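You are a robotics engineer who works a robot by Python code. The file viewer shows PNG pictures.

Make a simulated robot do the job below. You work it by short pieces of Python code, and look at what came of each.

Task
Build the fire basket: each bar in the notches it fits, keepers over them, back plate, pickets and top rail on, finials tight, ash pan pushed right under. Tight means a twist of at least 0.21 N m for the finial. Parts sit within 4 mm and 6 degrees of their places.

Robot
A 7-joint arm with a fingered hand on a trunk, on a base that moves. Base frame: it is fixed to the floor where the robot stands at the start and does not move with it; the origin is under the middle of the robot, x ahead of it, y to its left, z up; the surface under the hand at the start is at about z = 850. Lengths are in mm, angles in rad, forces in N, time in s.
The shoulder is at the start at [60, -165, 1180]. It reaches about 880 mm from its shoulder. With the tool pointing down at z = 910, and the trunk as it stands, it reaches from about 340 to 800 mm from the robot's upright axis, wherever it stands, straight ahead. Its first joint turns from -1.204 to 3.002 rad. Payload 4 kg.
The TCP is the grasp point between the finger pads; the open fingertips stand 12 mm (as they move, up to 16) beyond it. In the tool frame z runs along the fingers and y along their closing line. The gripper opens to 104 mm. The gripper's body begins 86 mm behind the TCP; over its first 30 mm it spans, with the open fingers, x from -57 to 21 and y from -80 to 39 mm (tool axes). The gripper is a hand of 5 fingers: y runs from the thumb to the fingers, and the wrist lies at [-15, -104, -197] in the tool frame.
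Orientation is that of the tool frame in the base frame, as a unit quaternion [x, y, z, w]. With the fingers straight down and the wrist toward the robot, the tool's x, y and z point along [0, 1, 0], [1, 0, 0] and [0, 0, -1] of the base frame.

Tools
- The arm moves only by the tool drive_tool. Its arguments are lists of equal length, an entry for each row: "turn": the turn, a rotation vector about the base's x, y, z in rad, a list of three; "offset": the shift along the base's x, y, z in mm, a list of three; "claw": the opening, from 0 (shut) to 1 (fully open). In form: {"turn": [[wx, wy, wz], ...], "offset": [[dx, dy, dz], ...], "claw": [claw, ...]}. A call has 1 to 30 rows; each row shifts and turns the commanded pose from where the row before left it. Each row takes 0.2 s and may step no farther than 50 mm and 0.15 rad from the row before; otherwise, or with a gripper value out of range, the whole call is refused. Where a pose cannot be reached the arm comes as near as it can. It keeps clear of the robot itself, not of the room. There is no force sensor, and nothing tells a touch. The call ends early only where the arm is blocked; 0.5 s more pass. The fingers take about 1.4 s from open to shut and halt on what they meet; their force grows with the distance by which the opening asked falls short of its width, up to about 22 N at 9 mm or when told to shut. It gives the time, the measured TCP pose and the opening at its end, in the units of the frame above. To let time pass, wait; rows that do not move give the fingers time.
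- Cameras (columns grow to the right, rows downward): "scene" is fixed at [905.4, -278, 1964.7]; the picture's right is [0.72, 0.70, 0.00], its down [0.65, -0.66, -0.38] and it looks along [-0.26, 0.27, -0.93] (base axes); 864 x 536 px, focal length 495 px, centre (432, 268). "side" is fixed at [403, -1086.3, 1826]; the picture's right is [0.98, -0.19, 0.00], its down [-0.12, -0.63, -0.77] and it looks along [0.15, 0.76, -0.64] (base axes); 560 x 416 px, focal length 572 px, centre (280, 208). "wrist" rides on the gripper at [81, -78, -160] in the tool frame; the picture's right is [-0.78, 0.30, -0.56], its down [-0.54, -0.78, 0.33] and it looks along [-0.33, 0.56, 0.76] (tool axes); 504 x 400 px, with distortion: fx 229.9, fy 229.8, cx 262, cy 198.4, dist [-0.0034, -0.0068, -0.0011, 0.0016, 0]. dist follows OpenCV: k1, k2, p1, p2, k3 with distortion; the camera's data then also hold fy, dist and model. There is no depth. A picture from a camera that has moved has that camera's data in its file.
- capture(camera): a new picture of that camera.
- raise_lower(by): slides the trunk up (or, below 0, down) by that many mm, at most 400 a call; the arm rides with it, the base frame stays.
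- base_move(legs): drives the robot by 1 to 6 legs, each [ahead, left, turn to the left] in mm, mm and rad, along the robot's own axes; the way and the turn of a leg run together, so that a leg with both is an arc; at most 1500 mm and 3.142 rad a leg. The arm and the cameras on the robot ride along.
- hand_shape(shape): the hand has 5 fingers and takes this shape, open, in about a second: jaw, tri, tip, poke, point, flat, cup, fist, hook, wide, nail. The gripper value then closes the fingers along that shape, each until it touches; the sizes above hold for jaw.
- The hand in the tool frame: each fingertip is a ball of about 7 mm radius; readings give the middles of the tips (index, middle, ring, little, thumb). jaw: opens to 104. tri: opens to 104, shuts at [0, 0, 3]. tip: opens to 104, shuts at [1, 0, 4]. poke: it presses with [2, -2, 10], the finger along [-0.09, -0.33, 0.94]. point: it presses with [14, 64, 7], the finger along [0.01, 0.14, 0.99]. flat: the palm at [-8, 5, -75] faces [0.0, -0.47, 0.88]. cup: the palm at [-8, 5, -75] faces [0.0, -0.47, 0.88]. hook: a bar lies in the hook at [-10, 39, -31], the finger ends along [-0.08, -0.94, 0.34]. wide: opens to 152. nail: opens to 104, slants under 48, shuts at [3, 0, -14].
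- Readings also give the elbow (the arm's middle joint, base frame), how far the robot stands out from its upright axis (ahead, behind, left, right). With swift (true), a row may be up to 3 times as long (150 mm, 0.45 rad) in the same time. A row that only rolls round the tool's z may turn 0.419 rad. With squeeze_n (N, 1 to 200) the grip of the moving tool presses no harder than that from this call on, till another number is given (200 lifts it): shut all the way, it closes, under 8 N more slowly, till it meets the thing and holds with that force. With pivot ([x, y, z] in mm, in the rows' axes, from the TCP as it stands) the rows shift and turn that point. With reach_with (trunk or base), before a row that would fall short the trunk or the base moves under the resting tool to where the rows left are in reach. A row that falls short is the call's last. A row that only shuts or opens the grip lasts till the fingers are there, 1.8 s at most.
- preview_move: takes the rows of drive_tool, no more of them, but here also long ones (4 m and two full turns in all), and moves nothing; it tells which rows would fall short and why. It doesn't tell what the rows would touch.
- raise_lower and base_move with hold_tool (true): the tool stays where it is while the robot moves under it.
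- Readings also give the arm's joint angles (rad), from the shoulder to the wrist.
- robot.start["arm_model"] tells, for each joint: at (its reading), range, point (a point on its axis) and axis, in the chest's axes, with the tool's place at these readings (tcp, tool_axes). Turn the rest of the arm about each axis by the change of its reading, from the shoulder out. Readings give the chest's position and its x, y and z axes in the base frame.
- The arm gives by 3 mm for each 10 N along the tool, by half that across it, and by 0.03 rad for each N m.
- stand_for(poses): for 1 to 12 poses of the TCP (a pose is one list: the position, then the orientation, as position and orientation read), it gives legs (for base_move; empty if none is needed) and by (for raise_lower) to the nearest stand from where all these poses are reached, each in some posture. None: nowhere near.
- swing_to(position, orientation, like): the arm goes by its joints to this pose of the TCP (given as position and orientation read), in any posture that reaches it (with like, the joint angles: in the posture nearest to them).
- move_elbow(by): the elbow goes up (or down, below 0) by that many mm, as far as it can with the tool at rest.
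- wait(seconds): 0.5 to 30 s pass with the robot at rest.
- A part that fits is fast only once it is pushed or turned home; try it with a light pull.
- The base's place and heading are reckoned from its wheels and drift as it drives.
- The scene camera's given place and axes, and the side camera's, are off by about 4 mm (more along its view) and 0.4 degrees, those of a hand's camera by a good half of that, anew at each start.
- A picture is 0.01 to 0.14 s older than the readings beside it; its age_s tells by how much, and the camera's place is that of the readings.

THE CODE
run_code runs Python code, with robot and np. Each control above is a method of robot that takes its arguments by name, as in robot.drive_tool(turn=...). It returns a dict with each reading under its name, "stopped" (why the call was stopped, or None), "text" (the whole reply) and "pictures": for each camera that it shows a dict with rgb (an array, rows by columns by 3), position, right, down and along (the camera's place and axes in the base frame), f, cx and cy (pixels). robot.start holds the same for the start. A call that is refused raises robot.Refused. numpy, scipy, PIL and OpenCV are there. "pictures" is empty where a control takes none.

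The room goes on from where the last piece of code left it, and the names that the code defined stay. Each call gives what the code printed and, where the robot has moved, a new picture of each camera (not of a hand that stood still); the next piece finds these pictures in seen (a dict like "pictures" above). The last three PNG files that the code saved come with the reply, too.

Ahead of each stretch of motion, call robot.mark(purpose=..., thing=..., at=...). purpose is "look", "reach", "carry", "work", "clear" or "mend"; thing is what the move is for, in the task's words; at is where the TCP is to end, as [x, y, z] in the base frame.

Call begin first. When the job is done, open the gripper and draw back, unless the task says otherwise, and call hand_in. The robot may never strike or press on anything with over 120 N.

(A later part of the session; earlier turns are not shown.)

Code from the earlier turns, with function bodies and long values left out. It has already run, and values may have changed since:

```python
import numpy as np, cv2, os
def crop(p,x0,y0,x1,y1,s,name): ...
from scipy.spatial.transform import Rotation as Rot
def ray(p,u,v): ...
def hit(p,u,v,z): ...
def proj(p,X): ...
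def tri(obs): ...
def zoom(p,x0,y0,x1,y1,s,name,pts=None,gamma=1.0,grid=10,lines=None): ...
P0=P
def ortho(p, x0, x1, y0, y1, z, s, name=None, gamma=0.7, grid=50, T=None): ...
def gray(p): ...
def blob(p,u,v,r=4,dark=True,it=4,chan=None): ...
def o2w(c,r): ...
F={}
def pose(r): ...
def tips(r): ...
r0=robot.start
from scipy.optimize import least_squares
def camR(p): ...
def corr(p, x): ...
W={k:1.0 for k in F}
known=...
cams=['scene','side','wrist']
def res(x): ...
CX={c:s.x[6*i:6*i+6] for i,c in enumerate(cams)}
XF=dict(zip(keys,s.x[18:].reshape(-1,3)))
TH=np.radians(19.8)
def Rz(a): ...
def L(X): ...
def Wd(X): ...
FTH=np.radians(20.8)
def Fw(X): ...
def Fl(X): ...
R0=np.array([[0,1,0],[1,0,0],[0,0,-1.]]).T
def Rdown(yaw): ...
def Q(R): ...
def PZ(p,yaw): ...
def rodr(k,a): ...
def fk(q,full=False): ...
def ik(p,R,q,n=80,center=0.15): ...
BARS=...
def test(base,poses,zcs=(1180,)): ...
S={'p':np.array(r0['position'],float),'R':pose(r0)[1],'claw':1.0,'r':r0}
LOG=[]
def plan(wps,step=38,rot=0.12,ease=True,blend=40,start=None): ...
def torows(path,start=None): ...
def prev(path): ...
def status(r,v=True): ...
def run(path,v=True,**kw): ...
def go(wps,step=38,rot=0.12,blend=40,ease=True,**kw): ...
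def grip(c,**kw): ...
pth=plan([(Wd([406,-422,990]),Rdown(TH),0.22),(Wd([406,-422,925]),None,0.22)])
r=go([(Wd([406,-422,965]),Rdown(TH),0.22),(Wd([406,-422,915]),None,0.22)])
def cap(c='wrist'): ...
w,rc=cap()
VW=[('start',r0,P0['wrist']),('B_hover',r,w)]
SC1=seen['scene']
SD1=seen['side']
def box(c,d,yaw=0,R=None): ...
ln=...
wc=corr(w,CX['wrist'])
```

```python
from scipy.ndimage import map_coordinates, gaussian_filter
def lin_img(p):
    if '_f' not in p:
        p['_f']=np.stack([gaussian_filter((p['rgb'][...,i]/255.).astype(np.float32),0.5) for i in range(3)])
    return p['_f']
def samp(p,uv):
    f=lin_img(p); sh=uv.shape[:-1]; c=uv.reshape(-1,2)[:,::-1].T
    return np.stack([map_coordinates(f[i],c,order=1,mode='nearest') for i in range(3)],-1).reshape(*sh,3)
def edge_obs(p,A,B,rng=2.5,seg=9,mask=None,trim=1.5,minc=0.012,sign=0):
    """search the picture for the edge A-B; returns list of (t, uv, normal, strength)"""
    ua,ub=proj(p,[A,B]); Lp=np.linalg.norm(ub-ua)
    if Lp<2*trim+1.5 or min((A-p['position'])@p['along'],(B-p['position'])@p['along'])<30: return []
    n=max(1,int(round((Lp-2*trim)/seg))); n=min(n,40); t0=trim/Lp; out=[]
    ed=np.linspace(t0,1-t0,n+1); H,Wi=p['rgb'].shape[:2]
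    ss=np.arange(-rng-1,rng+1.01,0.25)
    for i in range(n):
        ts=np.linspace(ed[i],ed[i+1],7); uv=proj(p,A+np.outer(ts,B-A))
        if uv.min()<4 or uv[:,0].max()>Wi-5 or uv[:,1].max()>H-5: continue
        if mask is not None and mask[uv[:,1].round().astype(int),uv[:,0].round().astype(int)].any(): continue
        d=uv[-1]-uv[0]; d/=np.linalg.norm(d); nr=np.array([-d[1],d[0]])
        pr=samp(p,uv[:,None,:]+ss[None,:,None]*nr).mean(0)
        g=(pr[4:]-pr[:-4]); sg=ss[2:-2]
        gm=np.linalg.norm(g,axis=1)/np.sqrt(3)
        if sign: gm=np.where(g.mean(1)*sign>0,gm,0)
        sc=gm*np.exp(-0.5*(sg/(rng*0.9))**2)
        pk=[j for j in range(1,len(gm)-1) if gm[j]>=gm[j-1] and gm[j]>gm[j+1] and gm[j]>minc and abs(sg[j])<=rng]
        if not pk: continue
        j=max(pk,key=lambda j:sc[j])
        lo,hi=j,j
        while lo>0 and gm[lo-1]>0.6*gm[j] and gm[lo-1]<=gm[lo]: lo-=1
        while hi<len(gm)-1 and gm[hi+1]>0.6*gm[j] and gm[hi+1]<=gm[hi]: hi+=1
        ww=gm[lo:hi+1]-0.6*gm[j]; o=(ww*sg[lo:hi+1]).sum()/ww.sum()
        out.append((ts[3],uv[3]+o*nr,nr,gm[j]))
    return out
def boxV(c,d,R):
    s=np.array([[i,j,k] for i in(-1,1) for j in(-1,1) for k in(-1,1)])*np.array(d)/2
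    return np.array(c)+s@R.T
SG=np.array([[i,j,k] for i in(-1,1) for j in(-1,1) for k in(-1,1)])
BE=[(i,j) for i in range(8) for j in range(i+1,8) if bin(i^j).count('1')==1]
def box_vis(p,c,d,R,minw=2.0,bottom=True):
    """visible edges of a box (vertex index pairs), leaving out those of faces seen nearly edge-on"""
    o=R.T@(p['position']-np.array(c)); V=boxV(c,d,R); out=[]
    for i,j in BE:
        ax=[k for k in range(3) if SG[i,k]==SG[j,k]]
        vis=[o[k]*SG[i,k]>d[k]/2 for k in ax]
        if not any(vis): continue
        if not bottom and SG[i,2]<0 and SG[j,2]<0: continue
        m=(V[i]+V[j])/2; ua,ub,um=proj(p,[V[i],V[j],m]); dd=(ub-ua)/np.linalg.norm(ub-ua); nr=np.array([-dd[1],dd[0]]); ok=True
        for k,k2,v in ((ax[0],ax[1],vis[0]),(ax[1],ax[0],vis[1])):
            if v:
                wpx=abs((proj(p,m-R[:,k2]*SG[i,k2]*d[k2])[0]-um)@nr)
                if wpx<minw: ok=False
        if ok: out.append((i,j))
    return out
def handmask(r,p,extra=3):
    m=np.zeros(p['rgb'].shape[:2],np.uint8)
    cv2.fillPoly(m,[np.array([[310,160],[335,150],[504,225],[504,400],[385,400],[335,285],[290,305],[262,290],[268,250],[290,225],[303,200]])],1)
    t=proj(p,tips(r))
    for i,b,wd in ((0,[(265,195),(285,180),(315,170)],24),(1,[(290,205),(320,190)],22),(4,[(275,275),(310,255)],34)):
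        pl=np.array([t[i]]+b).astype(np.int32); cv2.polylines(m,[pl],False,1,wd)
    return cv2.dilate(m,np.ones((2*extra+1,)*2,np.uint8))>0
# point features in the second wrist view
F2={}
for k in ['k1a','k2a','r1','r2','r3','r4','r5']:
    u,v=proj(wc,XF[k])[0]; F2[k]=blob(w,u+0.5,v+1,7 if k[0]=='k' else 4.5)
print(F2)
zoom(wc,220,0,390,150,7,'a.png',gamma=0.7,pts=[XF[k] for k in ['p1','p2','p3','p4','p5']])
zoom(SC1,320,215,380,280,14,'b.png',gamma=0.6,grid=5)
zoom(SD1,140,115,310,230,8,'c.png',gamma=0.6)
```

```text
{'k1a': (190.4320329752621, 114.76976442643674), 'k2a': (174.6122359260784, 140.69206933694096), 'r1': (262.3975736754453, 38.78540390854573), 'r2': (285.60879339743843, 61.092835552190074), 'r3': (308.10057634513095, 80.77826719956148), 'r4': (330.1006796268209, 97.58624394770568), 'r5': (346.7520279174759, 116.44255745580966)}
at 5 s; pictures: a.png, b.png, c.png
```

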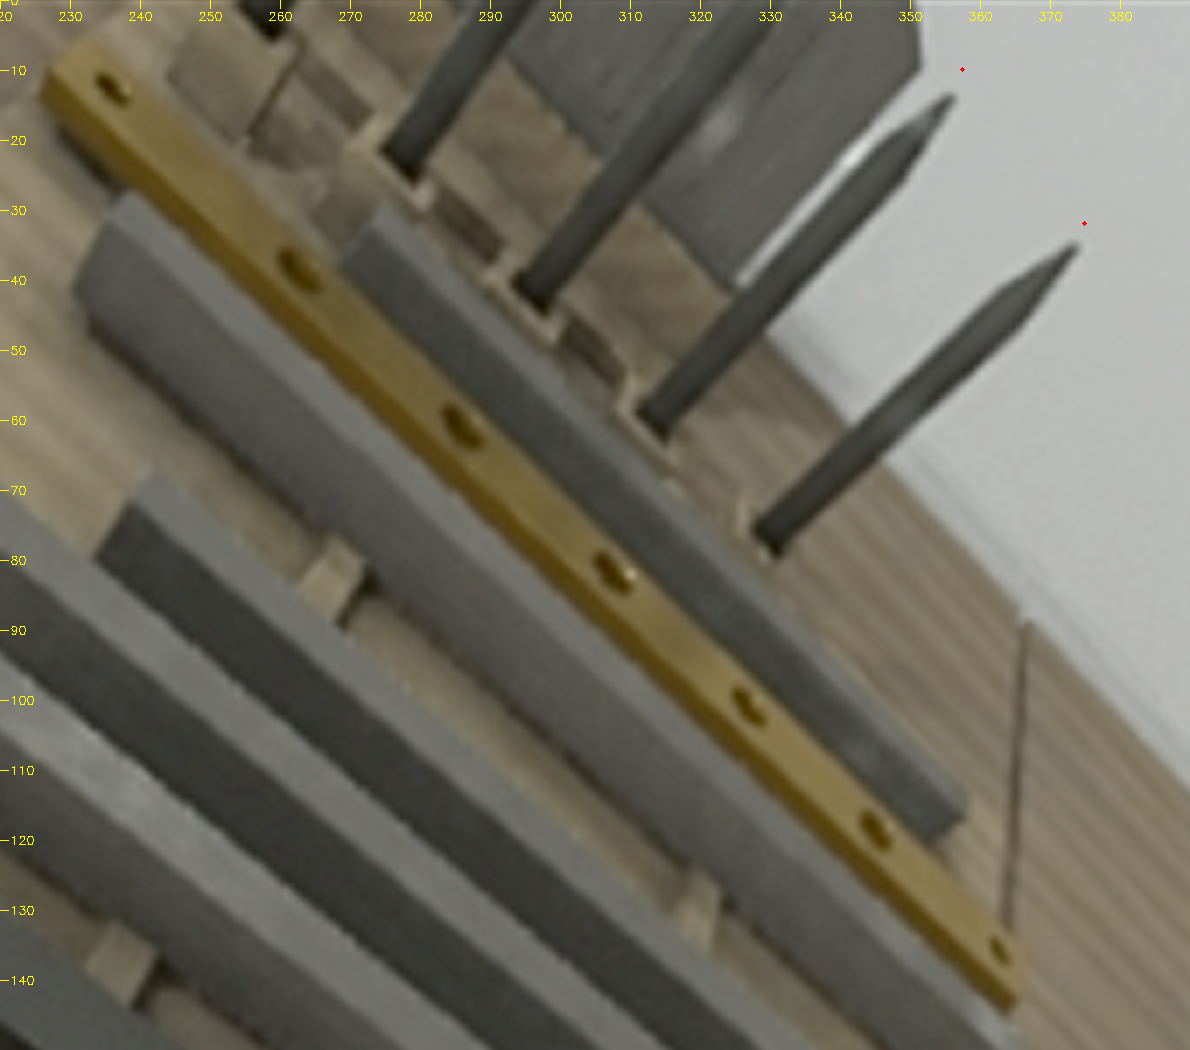

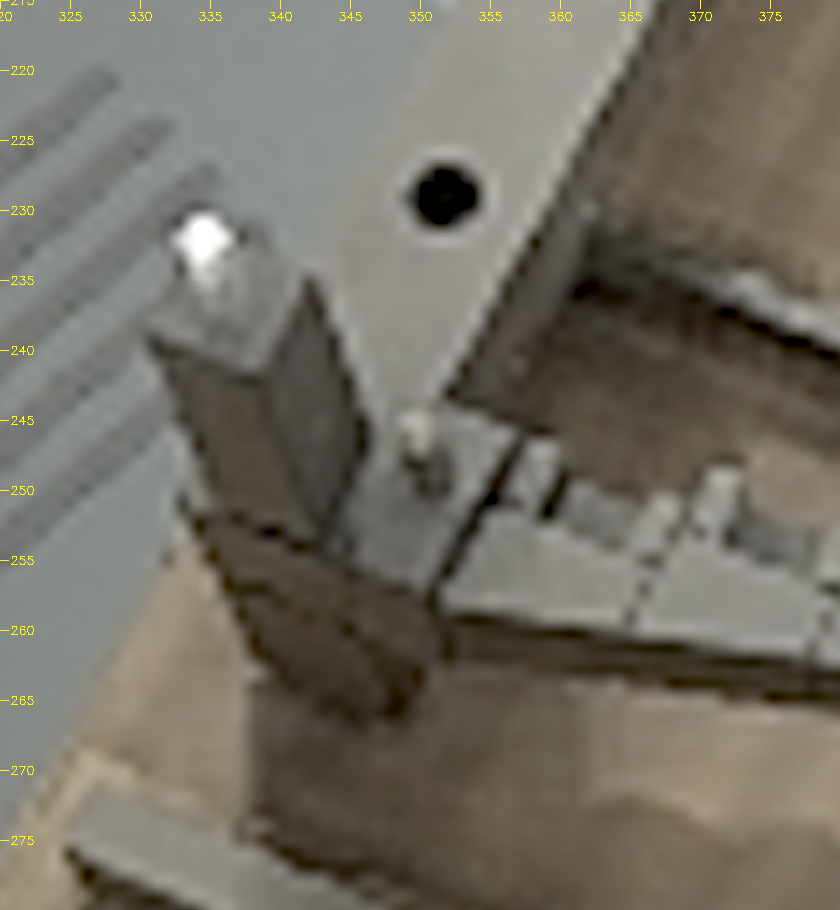

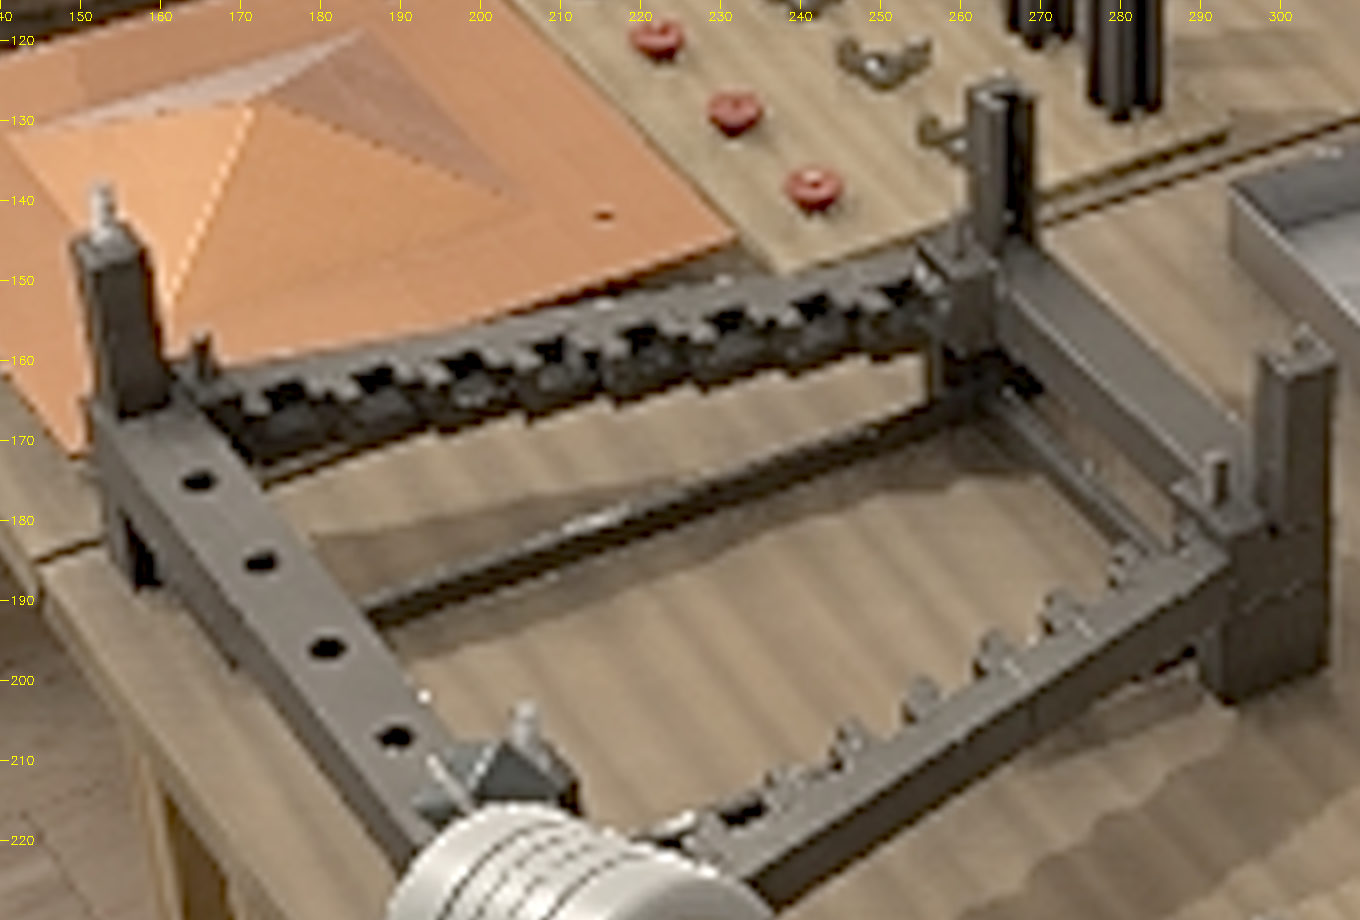

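```python
VIEWS={'scene':('scene',P0['scene'],None),'side':('side',P0['side'],None),'scene1':('scene',SC1,None),'side1':('side',SD1,None),
       'wrist':('wrist',P0['wrist'],handmask(r0,P0['wrist'])),'w1':('wrist',w,handmask(r,w))}
for k,uv in {'k1a':F2['k1a'],'k2a':F2['k2a'],'r0':(236.1,12.6),'r1':(262.7,38.6),'r2':(285.9,60.9),'r3':(307.7,81.7),'r4':(327,100.7),'r5':(345.1,118.5),'r6':(362.7,135.3),'p4':(356.2,13.3),'p5':(373.9,34.7)}.items(): F[k]['w1']=uv
F['h5']['scene1']=blob(SC1,351.7,229,4)
for k,uv in {'h1':(164.8,175.2),'h2':(172.4,185.3),'h3':(180.8,196)}.items(): F[k]['side1']=blob(SD1,*uv,3.5)
F['studR']['scene1']=(334.5,231.9)
F['studL']={'scene':(397,122.5),'side1':(152.6,138.8)}; W['studL']=0.4
F['pinRF']={'scene1':(349.6,245.4),'wrist':(134.8,293.6)}; W['pinRF']=0.4
known2=known+[('w1',tips(r)[0],(254.0,218.2),0.8),('w1',tips(r)[1],(270.2,226.8),1.2),('w1',tips(r)[4],(249.8,259.5),0.8)]
keys=[k for k in F if len(F[k])>1]
def views(cx): return {n:corr(v[1],cx[v[0]]) for n,v in VIEWS.items()}
for v in VIEWS.values(): lin_img(v[1])
CV=views(CX)
XF={k:tri([(CV[c],*uv) for c,uv in F[k].items()])[0] for k in keys}
bn=list(BARS)
BP={k:np.array([v[0],v[1],0,v[2],876. if k not in 'H' else 868]) for k,v in BARS.items()}   # a,b,yaw,len,zc
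SEC=np.array([14.,15.])
def barbox(k,bp,sec): return Wd([bp[0],bp[1],bp[4]]),np.array([sec[0],bp[3],sec[1]]),Rz(TH+bp[2]+(np.pi/2 if k=='H' else 0))
for it in range(3):
    CV=views(CX); EO={n:[] for n in ('scene','side','wrist','w1')}
    for n in EO:
        for bi,k in enumerate(bn):
            c,d,R=barbox(k,BP[k],SEC); V=boxV(c,d,R)
            for i,j in box_vis(CV[n],c,d,R,2.5,bottom=(n=='w1' and k in 'AB')):
                for t,uv,nr,g in edge_obs(CV[n],V[i],V[j],rng=2.0 if it==0 else 1.3,seg=14,mask=VIEWS[n][2]):
                    EO[n].append((bi*8+i,bi*8+j,t,*uv,*nr,g))
        EO[n]=np.array(EO[n])
    nk=len(keys)
    def unpack(x): return {c:x[6*i:6*i+6] for i,c in enumerate(cams)},x[18:18+3*nk].reshape(-1,3),x[18+3*nk:-2].reshape(-1,5),x[-2:]
    def res(x):
        cx,X,bp,sec=unpack(x); C=views(cx); X=dict(zip(keys,X)); rr=[]
        for n in VIEWS:
            ks=[k for k in keys if n in F[k]]
            rr+=list(((proj(C[n],[X[k] for k in ks])-np.array([F[k][n] for k in ks]))/0.25*np.array([W.get(k,1) for k in ks])[:,None]).ravel())
        for c,Y,uv,s_ in known2: rr+=list((proj(C[c],Y)[0]-uv)/s_)
        for c,(sp,sa) in zip(cams,[(4,0.007),(4,0.007),(2.4,0.0045)]): rr+=list(cx[c][:3]/np.array([sp,sp,sp*1.5]))+list(cx[c][3:]/sa)
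        for grp in (['r%d'%i for i in range(7)],['k1a','k1b','k2a','k2b'],['h1','h2','h3','h4','h5'],['p1','p2','p3','p4','p5'],['panA','panB','panC','panD'],['studL','studR'],['pinRB','pinRF']):
            z=np.array([X[k][2] for k in grp]); rr+=list((z-z.mean())/0.3)
        rr+=list((bp[:6,4]-bp[:6,4].mean())/0.2)
        V=np.concatenate([boxV(*barbox(k,bp[i],sec)) for i,k in enumerate(bn)])
        for n,E in EO.items():
            Y=V[E[:,0].astype(int)]*(1-E[:,2:3])+V[E[:,1].astype(int)]*E[:,2:3]
            rr+=list(((proj(C[n],Y)-E[:,3:5])*E[:,5:7]).sum(1)/0.5)
        rr+=list((bp[:,3]-[BARS[k][2] for k in bn])/3)
        return np.array(rr)
    x0=np.r_[np.concatenate([CX[c] for c in cams]),np.array([XF[k] for k in keys]).ravel(),np.array([BP[k] for k in bn]).ravel(),SEC]
    s=least_squares(res,x0,loss='soft_l1',x_scale='jac',max_nfev=15)
    CX,X,bp,SEC=unpack(s.x); XF=dict(zip(keys,X)); BP=dict(zip(bn,bp))
    print(it,s.cost,len(s.fun),SEC)
for c in cams: print(c,np.round(CX[c][:3],1),np.round(np.degrees(CX[c][3:]),2))
CV=views(CX)
for k in bn: print(k,np.round(BP[k],3))
for k in keys: print(k,np.round(L(XF[k]),1),{c:np.round(proj(CV[c],XF[k])[0]-uv,1).tolist() for c,uv in F[k].items()})
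for c,Y,uv,_ in known2: print(c,np.round(proj(CV[c],Y)[0]-uv,1))
ln=sum([box(*barbox(k,BP[k],SEC)[:2],R=barbox(k,BP[k],SEC)[2]) for k in bn],[])
zoom(CV['w1'],10,20,370,360,3.6,'a.png',gamma=0.7,grid=20,lines=ln)
```

```text
0 163.70280030146802 707 [13.65787997 16.32594287]
1 106.43726537751374 709 [13.54122464 19.22887915]
2 112.5134444590793 749 [13.53447712 19.27283678]
scene [ 5.5 -4.4 -8.2] [-0.08  0.44 -0.42]
side [ 1.8  0.4 -3. ] [-0.08  0.14 -0.4 ]
wrist [ 1.6  0.1 -0.9] [-0.14  0.07  0.11]
A [ 3.71245e+02 -4.38784e+02 -1.00000e-03  2.63896e+02  8.73459e+02]
B [ 4.07457e+02 -4.24194e+02  1.00000e-03  1.82716e+02  8.73426e+02]
C [ 5.52300e+02 -4.46109e+02  2.00000e-03  2.46928e+02  8.73461e+02]
D [ 5.88388e+02 -4.24182e+02  2.00000e-03  2.78748e+02  8.73442e+02]
E [ 6.24592e+02 -4.38316e+02  1.00000e-03  2.14877e+02  8.73496e+02]
F [ 694.402 -443.176    0.     295.447  873.489]
G [ 7.87446e+02 -4.54665e+02  3.00000e-03  2.30775e+02  8.73596e+02]
H [ 462.327 -275.813    0.     200.428  867.098]
r0 [ 749.7 -276.   872. ] {'scene': [0.1, 0.1], 'side': [-0.1, -0.0], 'wrist': [0.2, 0.2], 'w1': [-0.0, -0.2]}
r1 [ 749.6 -331.   871.9] {'scene': [0.1, 0.0], 'side': [-0.3, 0.1], 'wrist': [0.1, 0.1], 'w1': [0.1, -0.2]}
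r2 [ 749.9 -383.2  872. ] {'scene': [0.1, -0.1], 'side': [-0.1, 0.0], 'wrist': [0.0, -0.0], 'w1': [0.2, -0.0]}
r3 [ 749.9 -435.6  872.2] {'scene': [0.0, -0.1], 'side': [0.2, 0.1], 'wrist': [0.1, 0.1], 'w1': [-0.2, -0.0]}
r4 [ 750.  -487.4  872.1] {'scene': [0.1, 0.2], 'side': [-0.2, 0.0], 'wrist': [0.0, 0.1], 'w1': [-0.0, -0.0]}
r5 [ 750.  -539.8  872.1] {'scene': [0.0, 0.1], 'side': [-0.1, 0.1], 'w1': [-0.0, -0.1]}
r6 [ 750.4 -594.5  872.2] {'scene': [0.1, 0.0], 'side': [-0.1, 0.1], 'w1': [-0.1, 0.1]}
k1a [ 514.7 -316.9  872. ] {'scene': [0.3, 0.1], 'side': [-0.1, 0.1], 'wrist': [0.1, 0.1], 'w1': [-0.0, -0.0]}
k1b [ 508.7 -582.5  871.9] {'scene': [-0.1, -0.1], 'side': [0.1, -0.1]}
k2a [ 474.1 -320.2  872. ] {'scene': [0.1, 0.1], 'side': [-0.0, 0.1], 'wrist': [0.2, 0.0], 'w1': [-0.1, -0.0]}
k2b [ 474.8 -585.5  871.9] {'scene': [-0.0, 0.0], 'side': [-0.0, -0.1]}
h1 [375.3  45.  918.6] {'scene': [-0.1, -0.0], 'side1': [0.0, -0.1]}
h2 [376.1  -6.9 918.6] {'scene': [-0.0, -0.0], 'side1': [0.0, -0.0]}
h3 [376.9 -59.  918.6] {'scene': [-0.0, 0.0], 'side1': [0.0, -0.0]}
h4 [ 377.9 -110.9  918.6] {'scene': [-0.1, -0.0], 'side': [0.1, 0.1], 'wrist': [-0.0, -0.0]}
y1 [ 647.6 -690.5  872.8] {'scene': [-0.0, -0.0], 'side': [0.0, 0.0]}
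h5 [ 379.2 -163.3  918.7] {'side': [-0.4, 0.0], 'wrist': [-0.0, -0.1], 'scene1': [-0.0, 0.2]}
studR [ 380.5 -216.5 1003.7] {'side': [0.1, 0.2], 'wrist': [0.1, 0.2], 'scene1': [0.7, -0.1]}
pinRB [ 658.6 -138.2  941.1] {'side': [-0.4, -0.3], 'wrist': [0.1, -0.2], 'scene': [-0.2, 0.3]}
p1 [ 811.3 -287.8  977.6] {'side': [-0.2, 1.1], 'wrist': [-0.2, 0.2], 'scene': [0.4, 0.1]}
p5 [ 812.2 -473.   977.5] {'side': [0.1, 0.4], 'wrist': [-0.1, 0.4], 'w1': [0.3, -0.7]}
p4 [ 812.9 -427.3  977.4] {'side': [0.0, 0.5], 'wrist': [-0.1, 0.2], 'w1': [0.5, -1.0]}
p3 [ 813.3 -379.7  977.5] {'side': [0.0, 0.2], 'wrist': [-0.1, -0.1]}
p2 [ 813.2 -334.1  977.5] {'side': [0.3, 0.1], 'wrist': [-0.4, 0.2]}
fin1 [ 437.5 -344.6  888.7] {'scene': [0.2, -0.3], 'side': [0.2, 0.1], 'wrist': [0.1, 0.2]}
fin2 [ 419.  -566.4  888. ] {'scene': [-0.1, -0.3], 'side': [0.2, 0.1]}
panA [ 787.3 -156.3  879.9] {'scene': [0.0, -0.2], 'side': [1.0, -0.0], 'wrist': [-0.2, 0.4]}
panB [ 933.7 -163.2  879.8] {'scene': [-0.5, -0.8], 'side': [1.1, 0.0], 'wrist': [0.2, -0.4]}
panC [798.7  77.7 879.9] {'scene': [0.1, 0.0], 'side': [-0.2, 0.2]}
panD [942.8  71.4 879.8] {'scene': [0.1, -0.0], 'side': [-0.0, 0.2]}
red [ 401.6 -685.4  866.9] {'scene': [-0.1, -0.5], 'side': [0.4, 0.1], 'wrist': [-0.0, 0.0]}
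studL [ 373.7  100.8 1003.6] {'scene': [-0.0, 0.3], 'side1': [-0.2, -0.5]}
pinRF [ 404.3 -211.2  941.1] {'scene1': [0.5, 0.6], 'wrist': [-0.1, 0.3]}
wrist [0.  1.3]
wrist [-0.2  0.2]
wrist [-0.8  0.9]
side [-0.4 -0.6]
side [-0.7 -0.4]
scene [-0.7 -0.7]
scene [-1.6 -1.1]
w1 [ 0.6 -0.3]
w1 [ 1.  -1.6]
w1 [-0.4  0.6]
at 5 s; pictures: a.png
```

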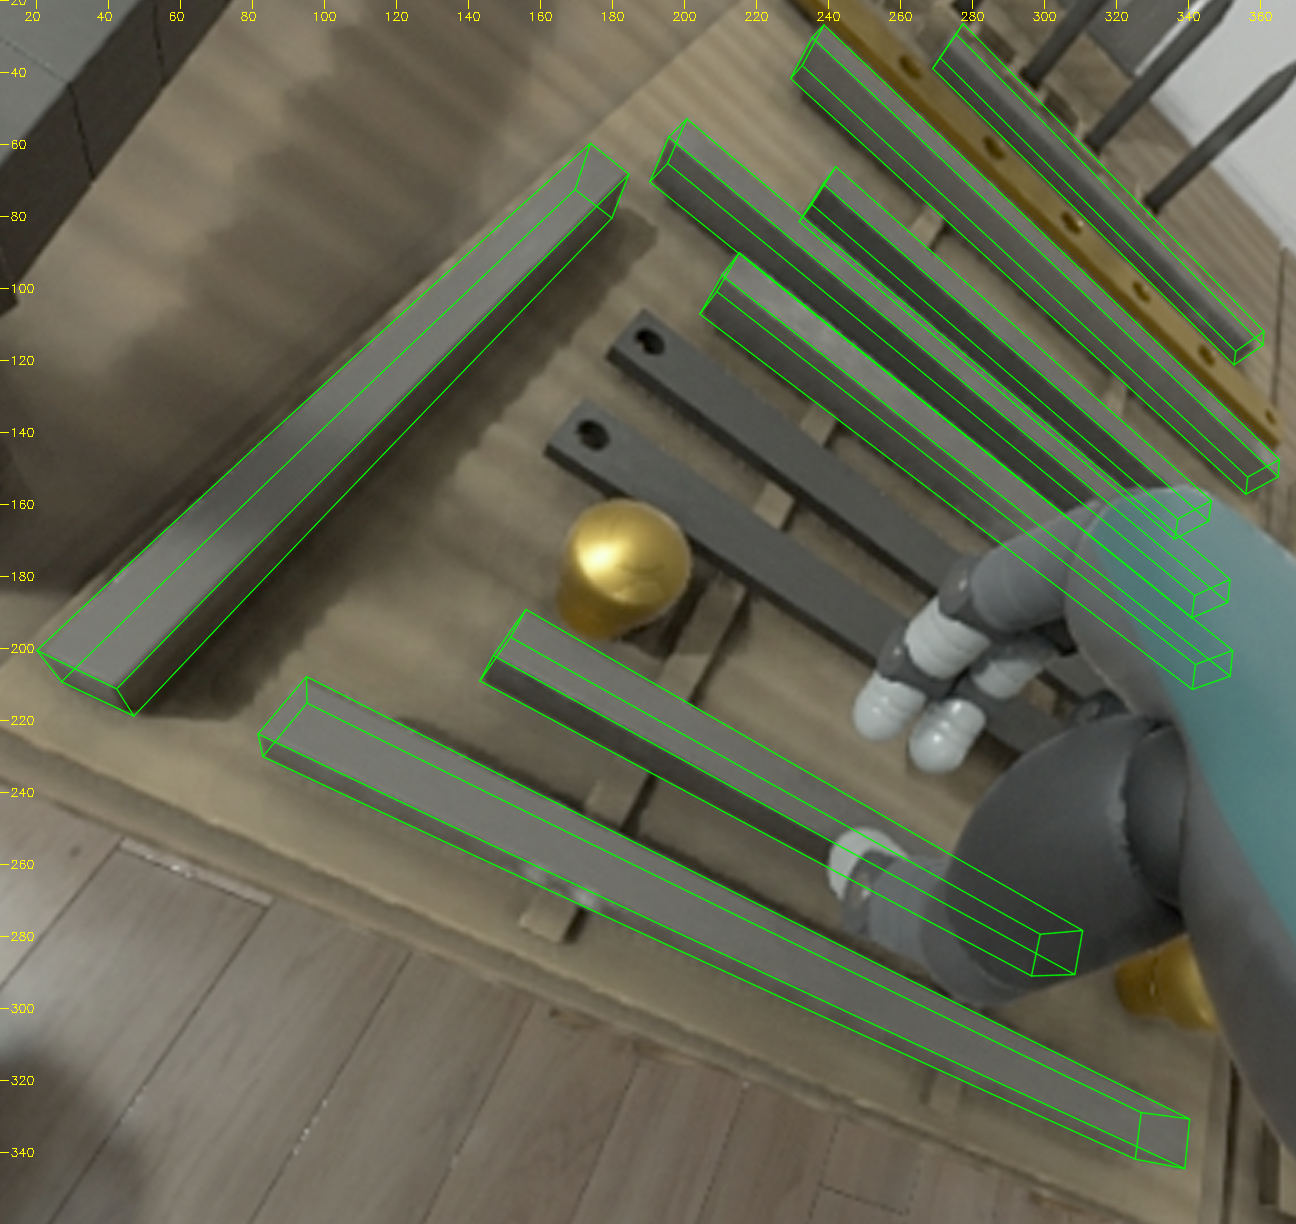

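```python
RCT=np.mean([pose(rr)[1].T@camR(ww) for _,rr,ww in VW],0); U,_,Vt=np.linalg.svd(RCT); RCT=U@Vt
PCT=np.mean([pose(rr)[1].T@(ww['position']-pose(rr)[0]) for _,rr,ww in VW],0); print(PCT,[pose(rr)[1].T@(ww['position']-pose(rr)[0]) for _,rr,ww in VW])
def toolpose(w):
    R=camR(w)@RCT.T; U,_,Vt=np.linalg.svd(R); R=U@Vt
    return np.array(w['position'])-R@PCT,R
pm,Rm=toolpose(w); print(pm,Rot.from_matrix(Rm@S['R'].T).as_rotvec()*1000)
S['R']=Rm
bp=BP['B']
r=go([(Wd([bp[0]-0.5,bp[1],905]),Rdown(TH+bp[2]),0.185),(Wd([bp[0]-0.5,bp[1],882]),None,0.185)],step=14)
print(r['fingertips'])
w,_=cap(); VW.append(('B_down',r,w))
r=grip(0.0); print(r['fingertips'])
w,_=cap(); VW.append(('B_grip',r,w))
zoom(corr(VW[-2][2],CX['wrist']),100,130,340,320,5,'a.png',gamma=0.7,pts=tips(VW[-2][1]),lines=ln[12:24])
zoom(corr(w,CX['wrist']),100,130,340,320,5,'b.png',gamma=0.7,pts=tips(r),lines=ln[12:24])
```

```text
[  82.52671227  -78.63329327 -158.99443181] [array([  82.74593724,  -78.1912877 , -158.77267523]), array([  82.30748731,  -79.07529884, -159.21618839])]
[ 525.12938497 -260.37256668  915.38406007] [ 1.0539515   5.60024558 -6.20465918]
t=5.9 pos [ 527.6 -261.1  882.2] err [1.  0.2 0.2] rot err [ 2.6 -6.7 -1. ] gap 19.1 q [ 0.95  1.26 -1.13  1.93 -2.04  0.87 -2.75] 
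[[9.2, 16.1, 4.5], [-8.8, 16.9, 4.5], [-24.9, -6.0, -54.9], [-37.3, -7.6, -61.7], [-0.6, -17.1, 2.4]]
t=7.2 pos [ 527.2 -261.3  881.7] err [ 0.6 -0.  -0.3] rot err [ 2.6 -6.7 -1. ] gap 8.5 q [ 0.95  1.26 -1.13  1.93 -2.04  0.87 -2.75] 
[[9.5, 11.1, 4.2], [-7.9, 10.6, 2.8], [-25.7, -6.8, -59.6], [-35.9, -8.5, -65.6], [0.2, -12.2, 2.2]]
at 7 s; pictures: scene, wrist, side, a.png, b.png
```

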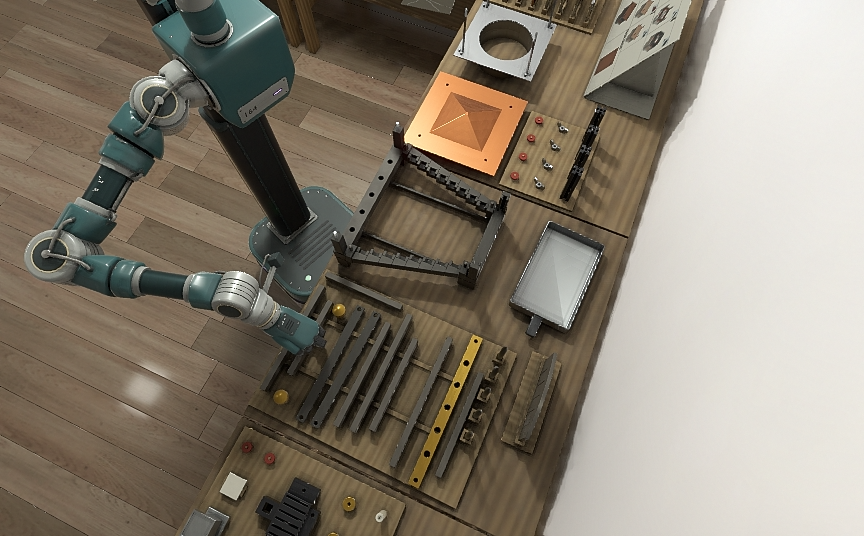

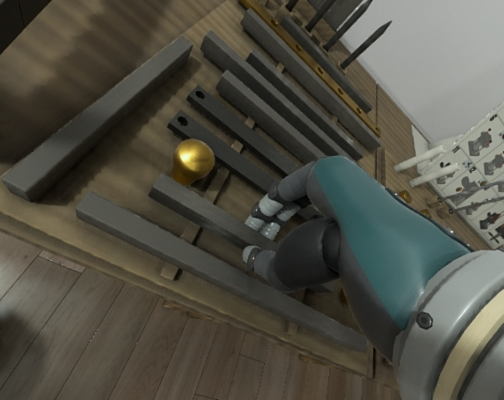

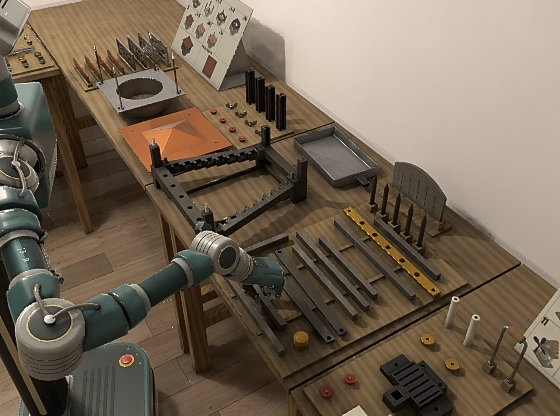

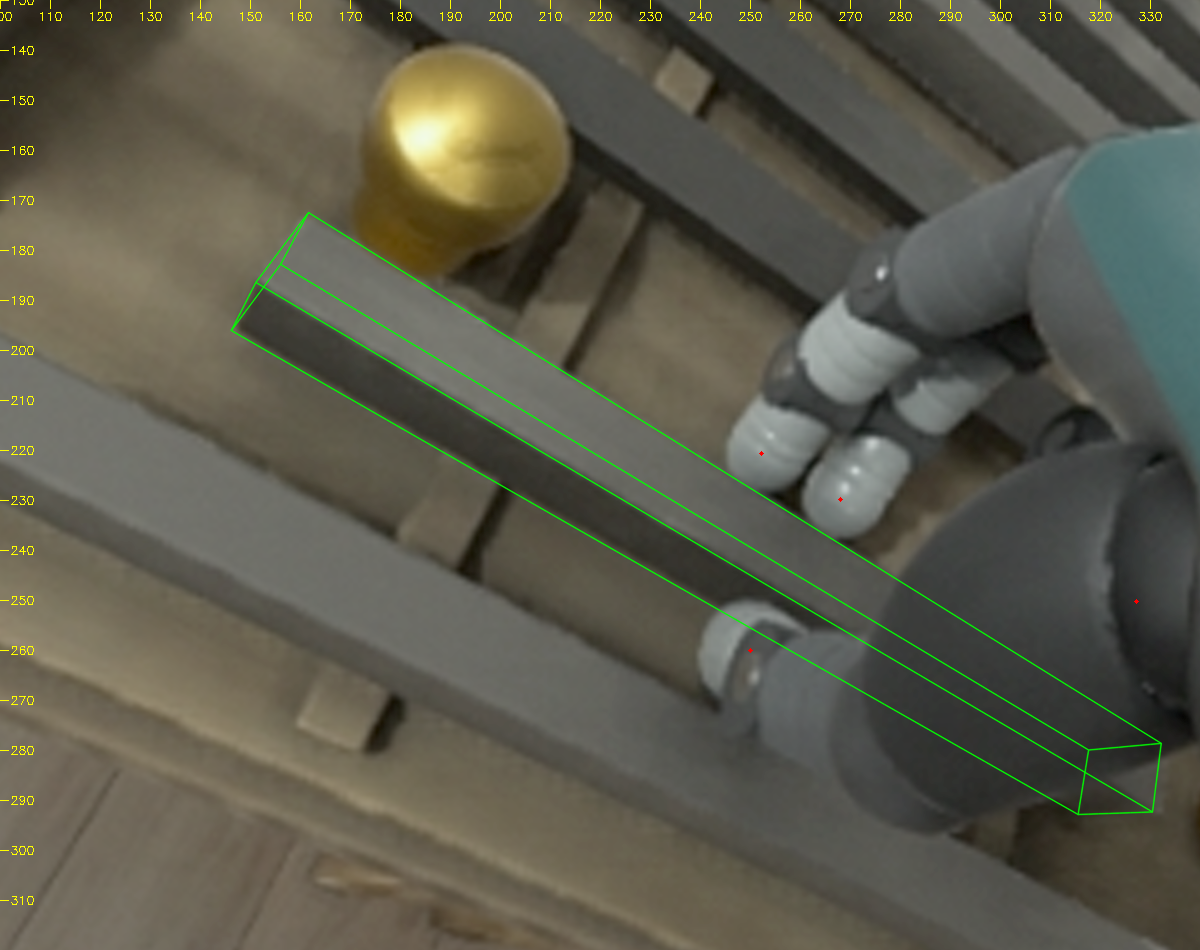

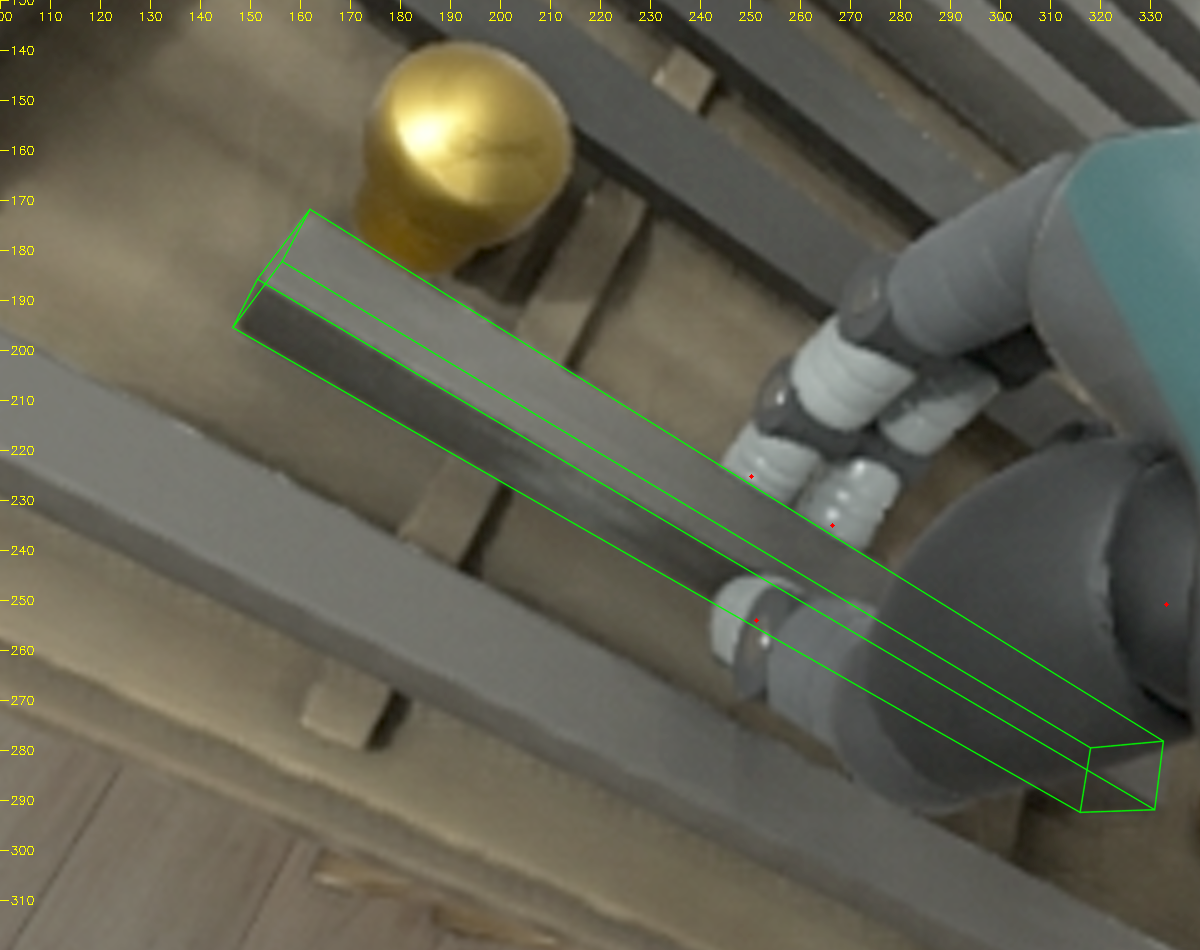

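```python
FTH=np.radians(19.8+1.1); FO=Wd([377.05,-58.8,0])
wg=corr(w,CX['wrist']); pm,Rm=toolpose(w)
c,d,Rb=barbox('B',BP['B'],SEC); INH=(Rm.T@(c-pm),Rm.T@Rb); print(INH[0],Rot.from_matrix(R0@INH[1]).as_rotvec())
robot.mark(purpose='carry',thing='shortest bar',at=Fw([257,0,922]).tolist())
r=go([(Wd([408,-424,945]),None,0),(Wd([540,-330,975]),Rdown(FTH),0),(Fw([200,-40,975]),None,0),(Fw([257,0,965]),None,0),(Fw([257,0,942]),None,0)],step=34,blend=50)
print(r['fingertips'])
w,_=cap(); VW.append(('B_hov7',r,w))
zoom(corr(w,CX['wrist']),0,0,504,400,2.7,'a.png',gamma=0.6,grid=20)
zoom(corr(w,CX['wrist']),90,110,230,240,9,'b.png',gamma=0.6)
```

```text
[ 0.80751562 -0.34054835  8.66555757] [-8.44371125e-05  4.98420604e-03 -3.86183926e-03]
t=12.1 pos [615.1 166.  943. ] err [0.3 1.9 1. ] rot err [ -2.4 -10.5  -2.2] gap 8.1 q [ 1.3   0.09 -1.31  1.37 -2.39  1.31 -2.26] 
[[9.5, 11.1, 4.2], [-8.5, 11.4, 3.7], [-25.7, -6.1, -64.6], [-36.4, -6.2, -70.1], [0.2, -12.2, 2.2]]
at 12 s; pictures: scene, wrist, side, a.png, b.png
```

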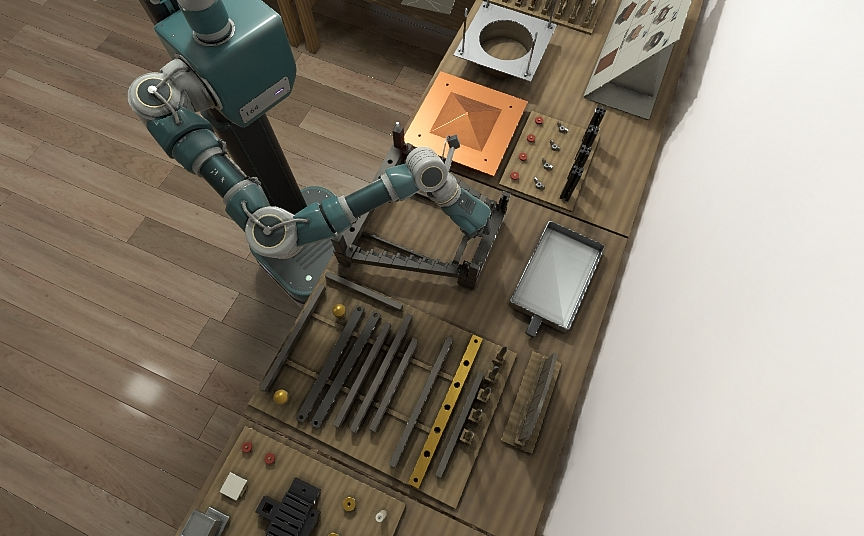

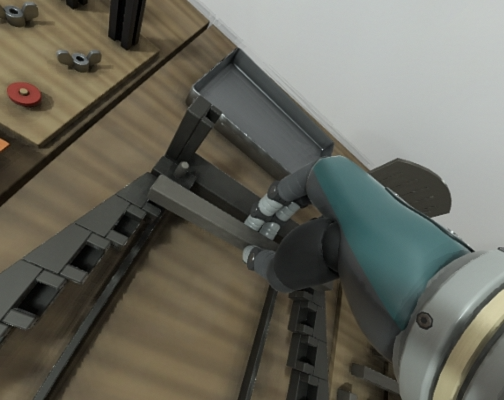

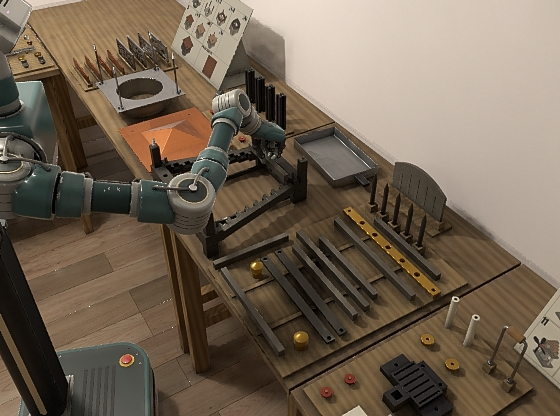

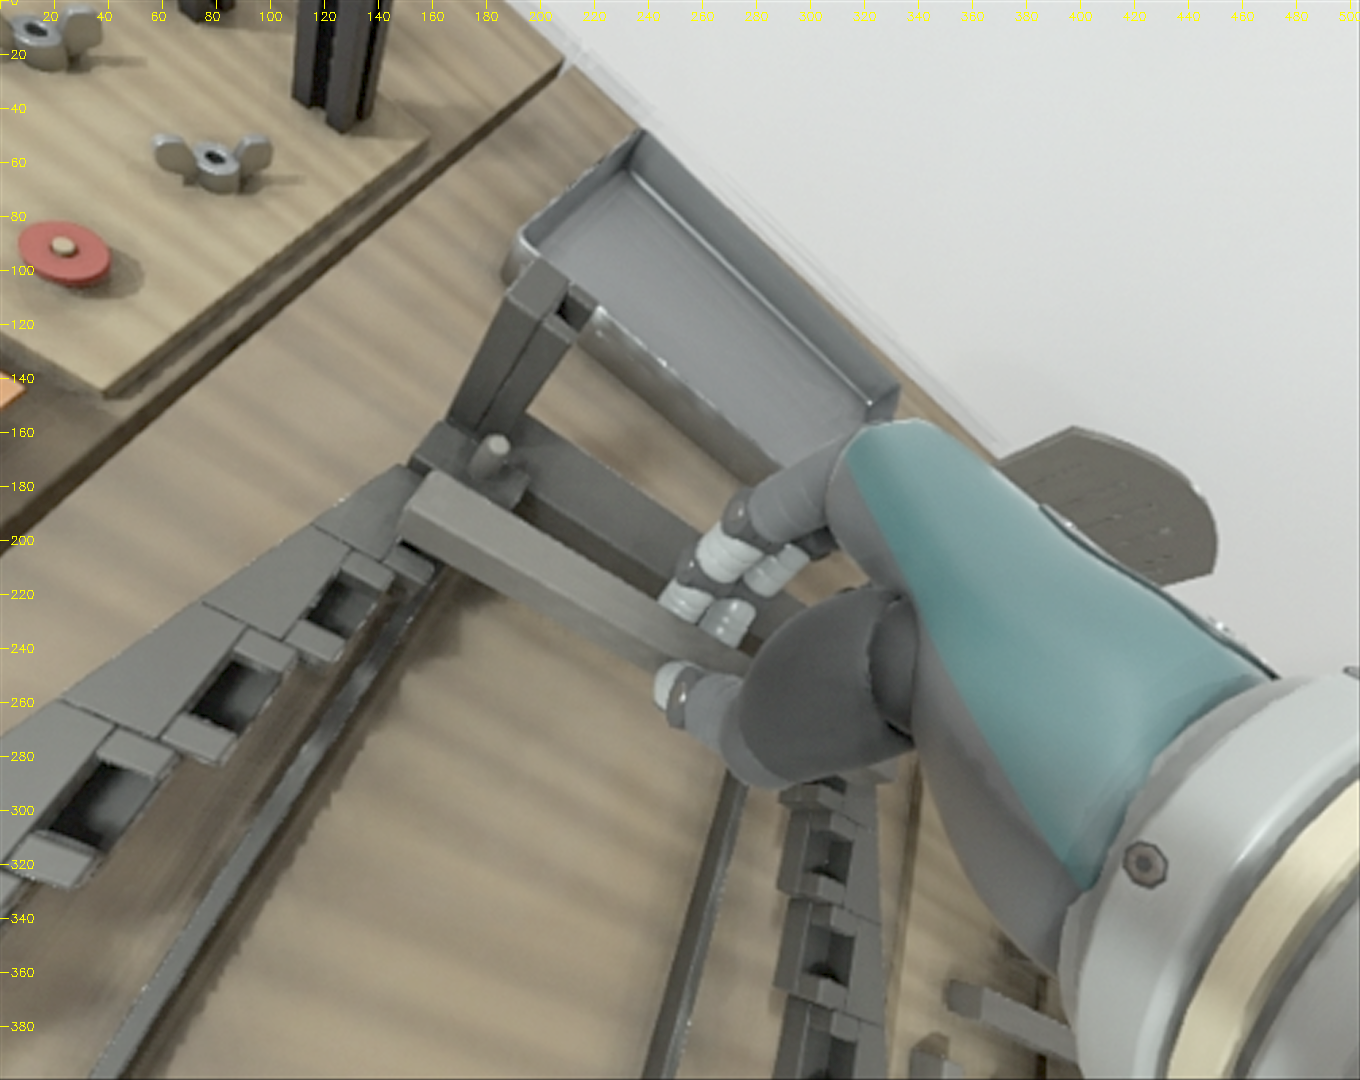

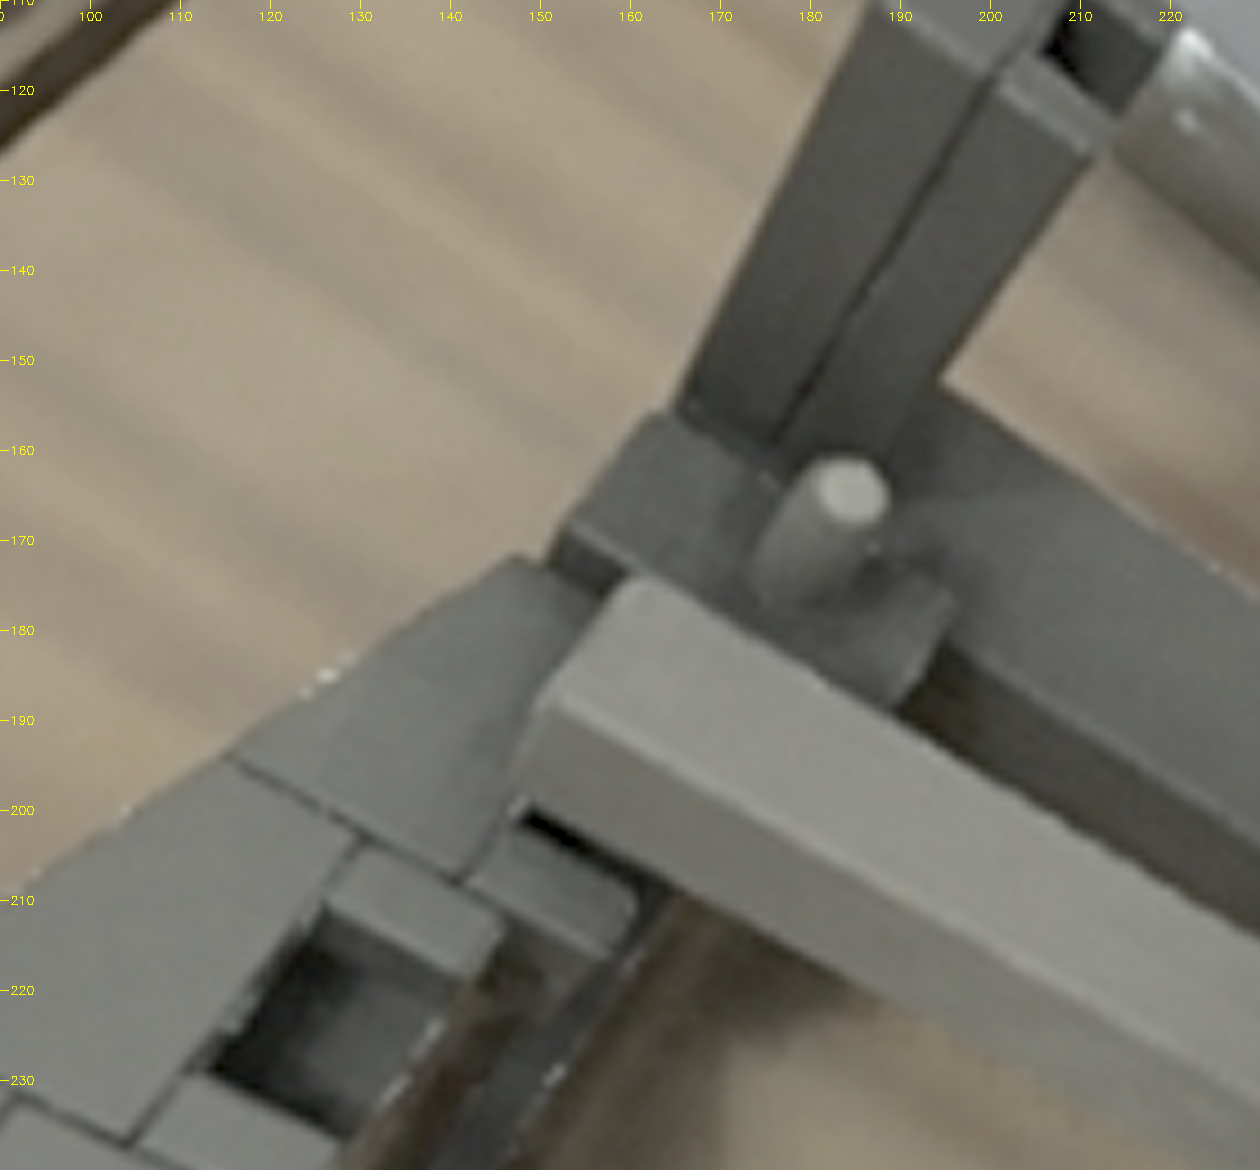

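```python
FP=dict(x=FO[0],y=FO[1],th=FTH,u0=47.,pitch=30.,nw=15.6,ve=148.5,vi=136.,dv=8.,zt=916.,vo=177.,sl=0.267,zb=918.6,ub=16.,ub1=288.,ub2=313.,zb2=916.,hp=52.,sv=158.5,sz=1003.7,pfu=24.,pfv=153.,pbu=280.,pbv=84.5,pz=941.)
def fW(f,X): return np.array(X,float)@Rz(f['th']).T+[f['x'],f['y'],0]
def frame_edges(f):
    E=[];N=[]
    for s in (1,-1):
        for i in range(8):
            u=f['u0']+f['pitch']*i; ve=s*(f['ve']-f['dv']*i); vi=s*(f['vi']-f['dv']*i); h=f['nw']/2; z=f['zt']; hp=f['pitch']/2
            E+=[[(u-h,vi,z),(u-h,ve,z)],[(u+h,vi,z),(u+h,ve,z)],[(u-h,ve,z),(u+h,ve,z)],[(u-hp,vi,z),(u-h,vi,z)],[(u+h,vi,z),(u+hp,vi,z)],[(u-hp,s*(f['vo']-f['sl']*(u-hp)),z),(u+hp,s*(f['vo']-f['sl']*(u+hp)),z)]]
            N+=[(n,s,i) for n in ('near','far','end','t1','t2','out')]
    E+=[[(f['ub'],-125,f['zb']),(f['ub'],125,f['zb'])],[(-f['ub'],-125,f['zb']),(-f['ub'],125,f['zb'])],[(f['ub1'],-55,f['zb2']),(f['ub1'],55,f['zb2'])],[(f['ub2'],-55,f['zb2']),(f['ub2'],55,f['zb2'])]]
    N+=[('fb1',0,0),('fb0',0,0),('bb1',0,0),('bb2',0,0)]
    return fW(f,np.array(E)),N
def frame_pts(f):
    d={'h%d'%(i+1):(0,(2-i)*f['hp'],f['zb']) for i in range(5)}
    d.update(studL=(0,f['sv'],f['sz']),studR=(0,-f['sv'],f['sz']),pinLF=(f['pfu'],f['pfv'],f['pz']),pinRF=(f['pfu'],-f['pfv'],f['pz']),pinLB=(f['pbu'],f['pbv'],f['pz']),pinRB=(f['pbu'],-f['pbv'],f['pz']))
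    return dict(zip(d,fW(f,list(d.values()))))
def polymask(p,segs,m=None,pad=3):
    m=np.zeros(p['rgb'].shape[:2],bool) if m is None else m.copy()
    V=np.array(segs).reshape(-1,3); V=V[(V-p['position'])@p['along']>20]
    h=cv2.convexHull(proj(p,V).round().astype(np.int32)); mm=np.zeros(m.shape,np.uint8); cv2.fillConvexPoly(mm,h,1)
    return m|(cv2.dilate(mm,np.ones((2*pad+1,)*2,np.uint8))>0)
def held(w,d,inh=None):
    pm,Rm=toolpose(w); inh=inh or INH
    return pm+Rm@inh[0],np.array(d,float),Rm@inh[1]
DB=np.array([SEC[0],BP['B'][3],SEC[1]])
wc=corr(w,CX['wrist'])
m7=polymask(wc,boxV(*held(w,DB)),handmask(r,w),4)
VIEWS['w2']=('wrist',VW[2][2],handmask(VW[2][1],VW[2][2])); VIEWS['w7']=('wrist',w,m7)
F['pinLB']={'w7':blob(w,184.5,164.7,6,dark=False),'side1':(260.3,141.7)}
E,N=frame_edges(FP)
zoom(wc,0,130,350,400,4,'a.png',gamma=0.6,grid=20,lines=list(E)+box(*held(w,DB)[:2],R=held(w,DB)[2]),pts=list(frame_pts(FP).values()))
print(F['pinLB'])
```

```text
{'w7': (184.16209637734516, 164.74233667746876), 'side1': (260.3, 141.7)}
at 12 s; pictures: a.png
```

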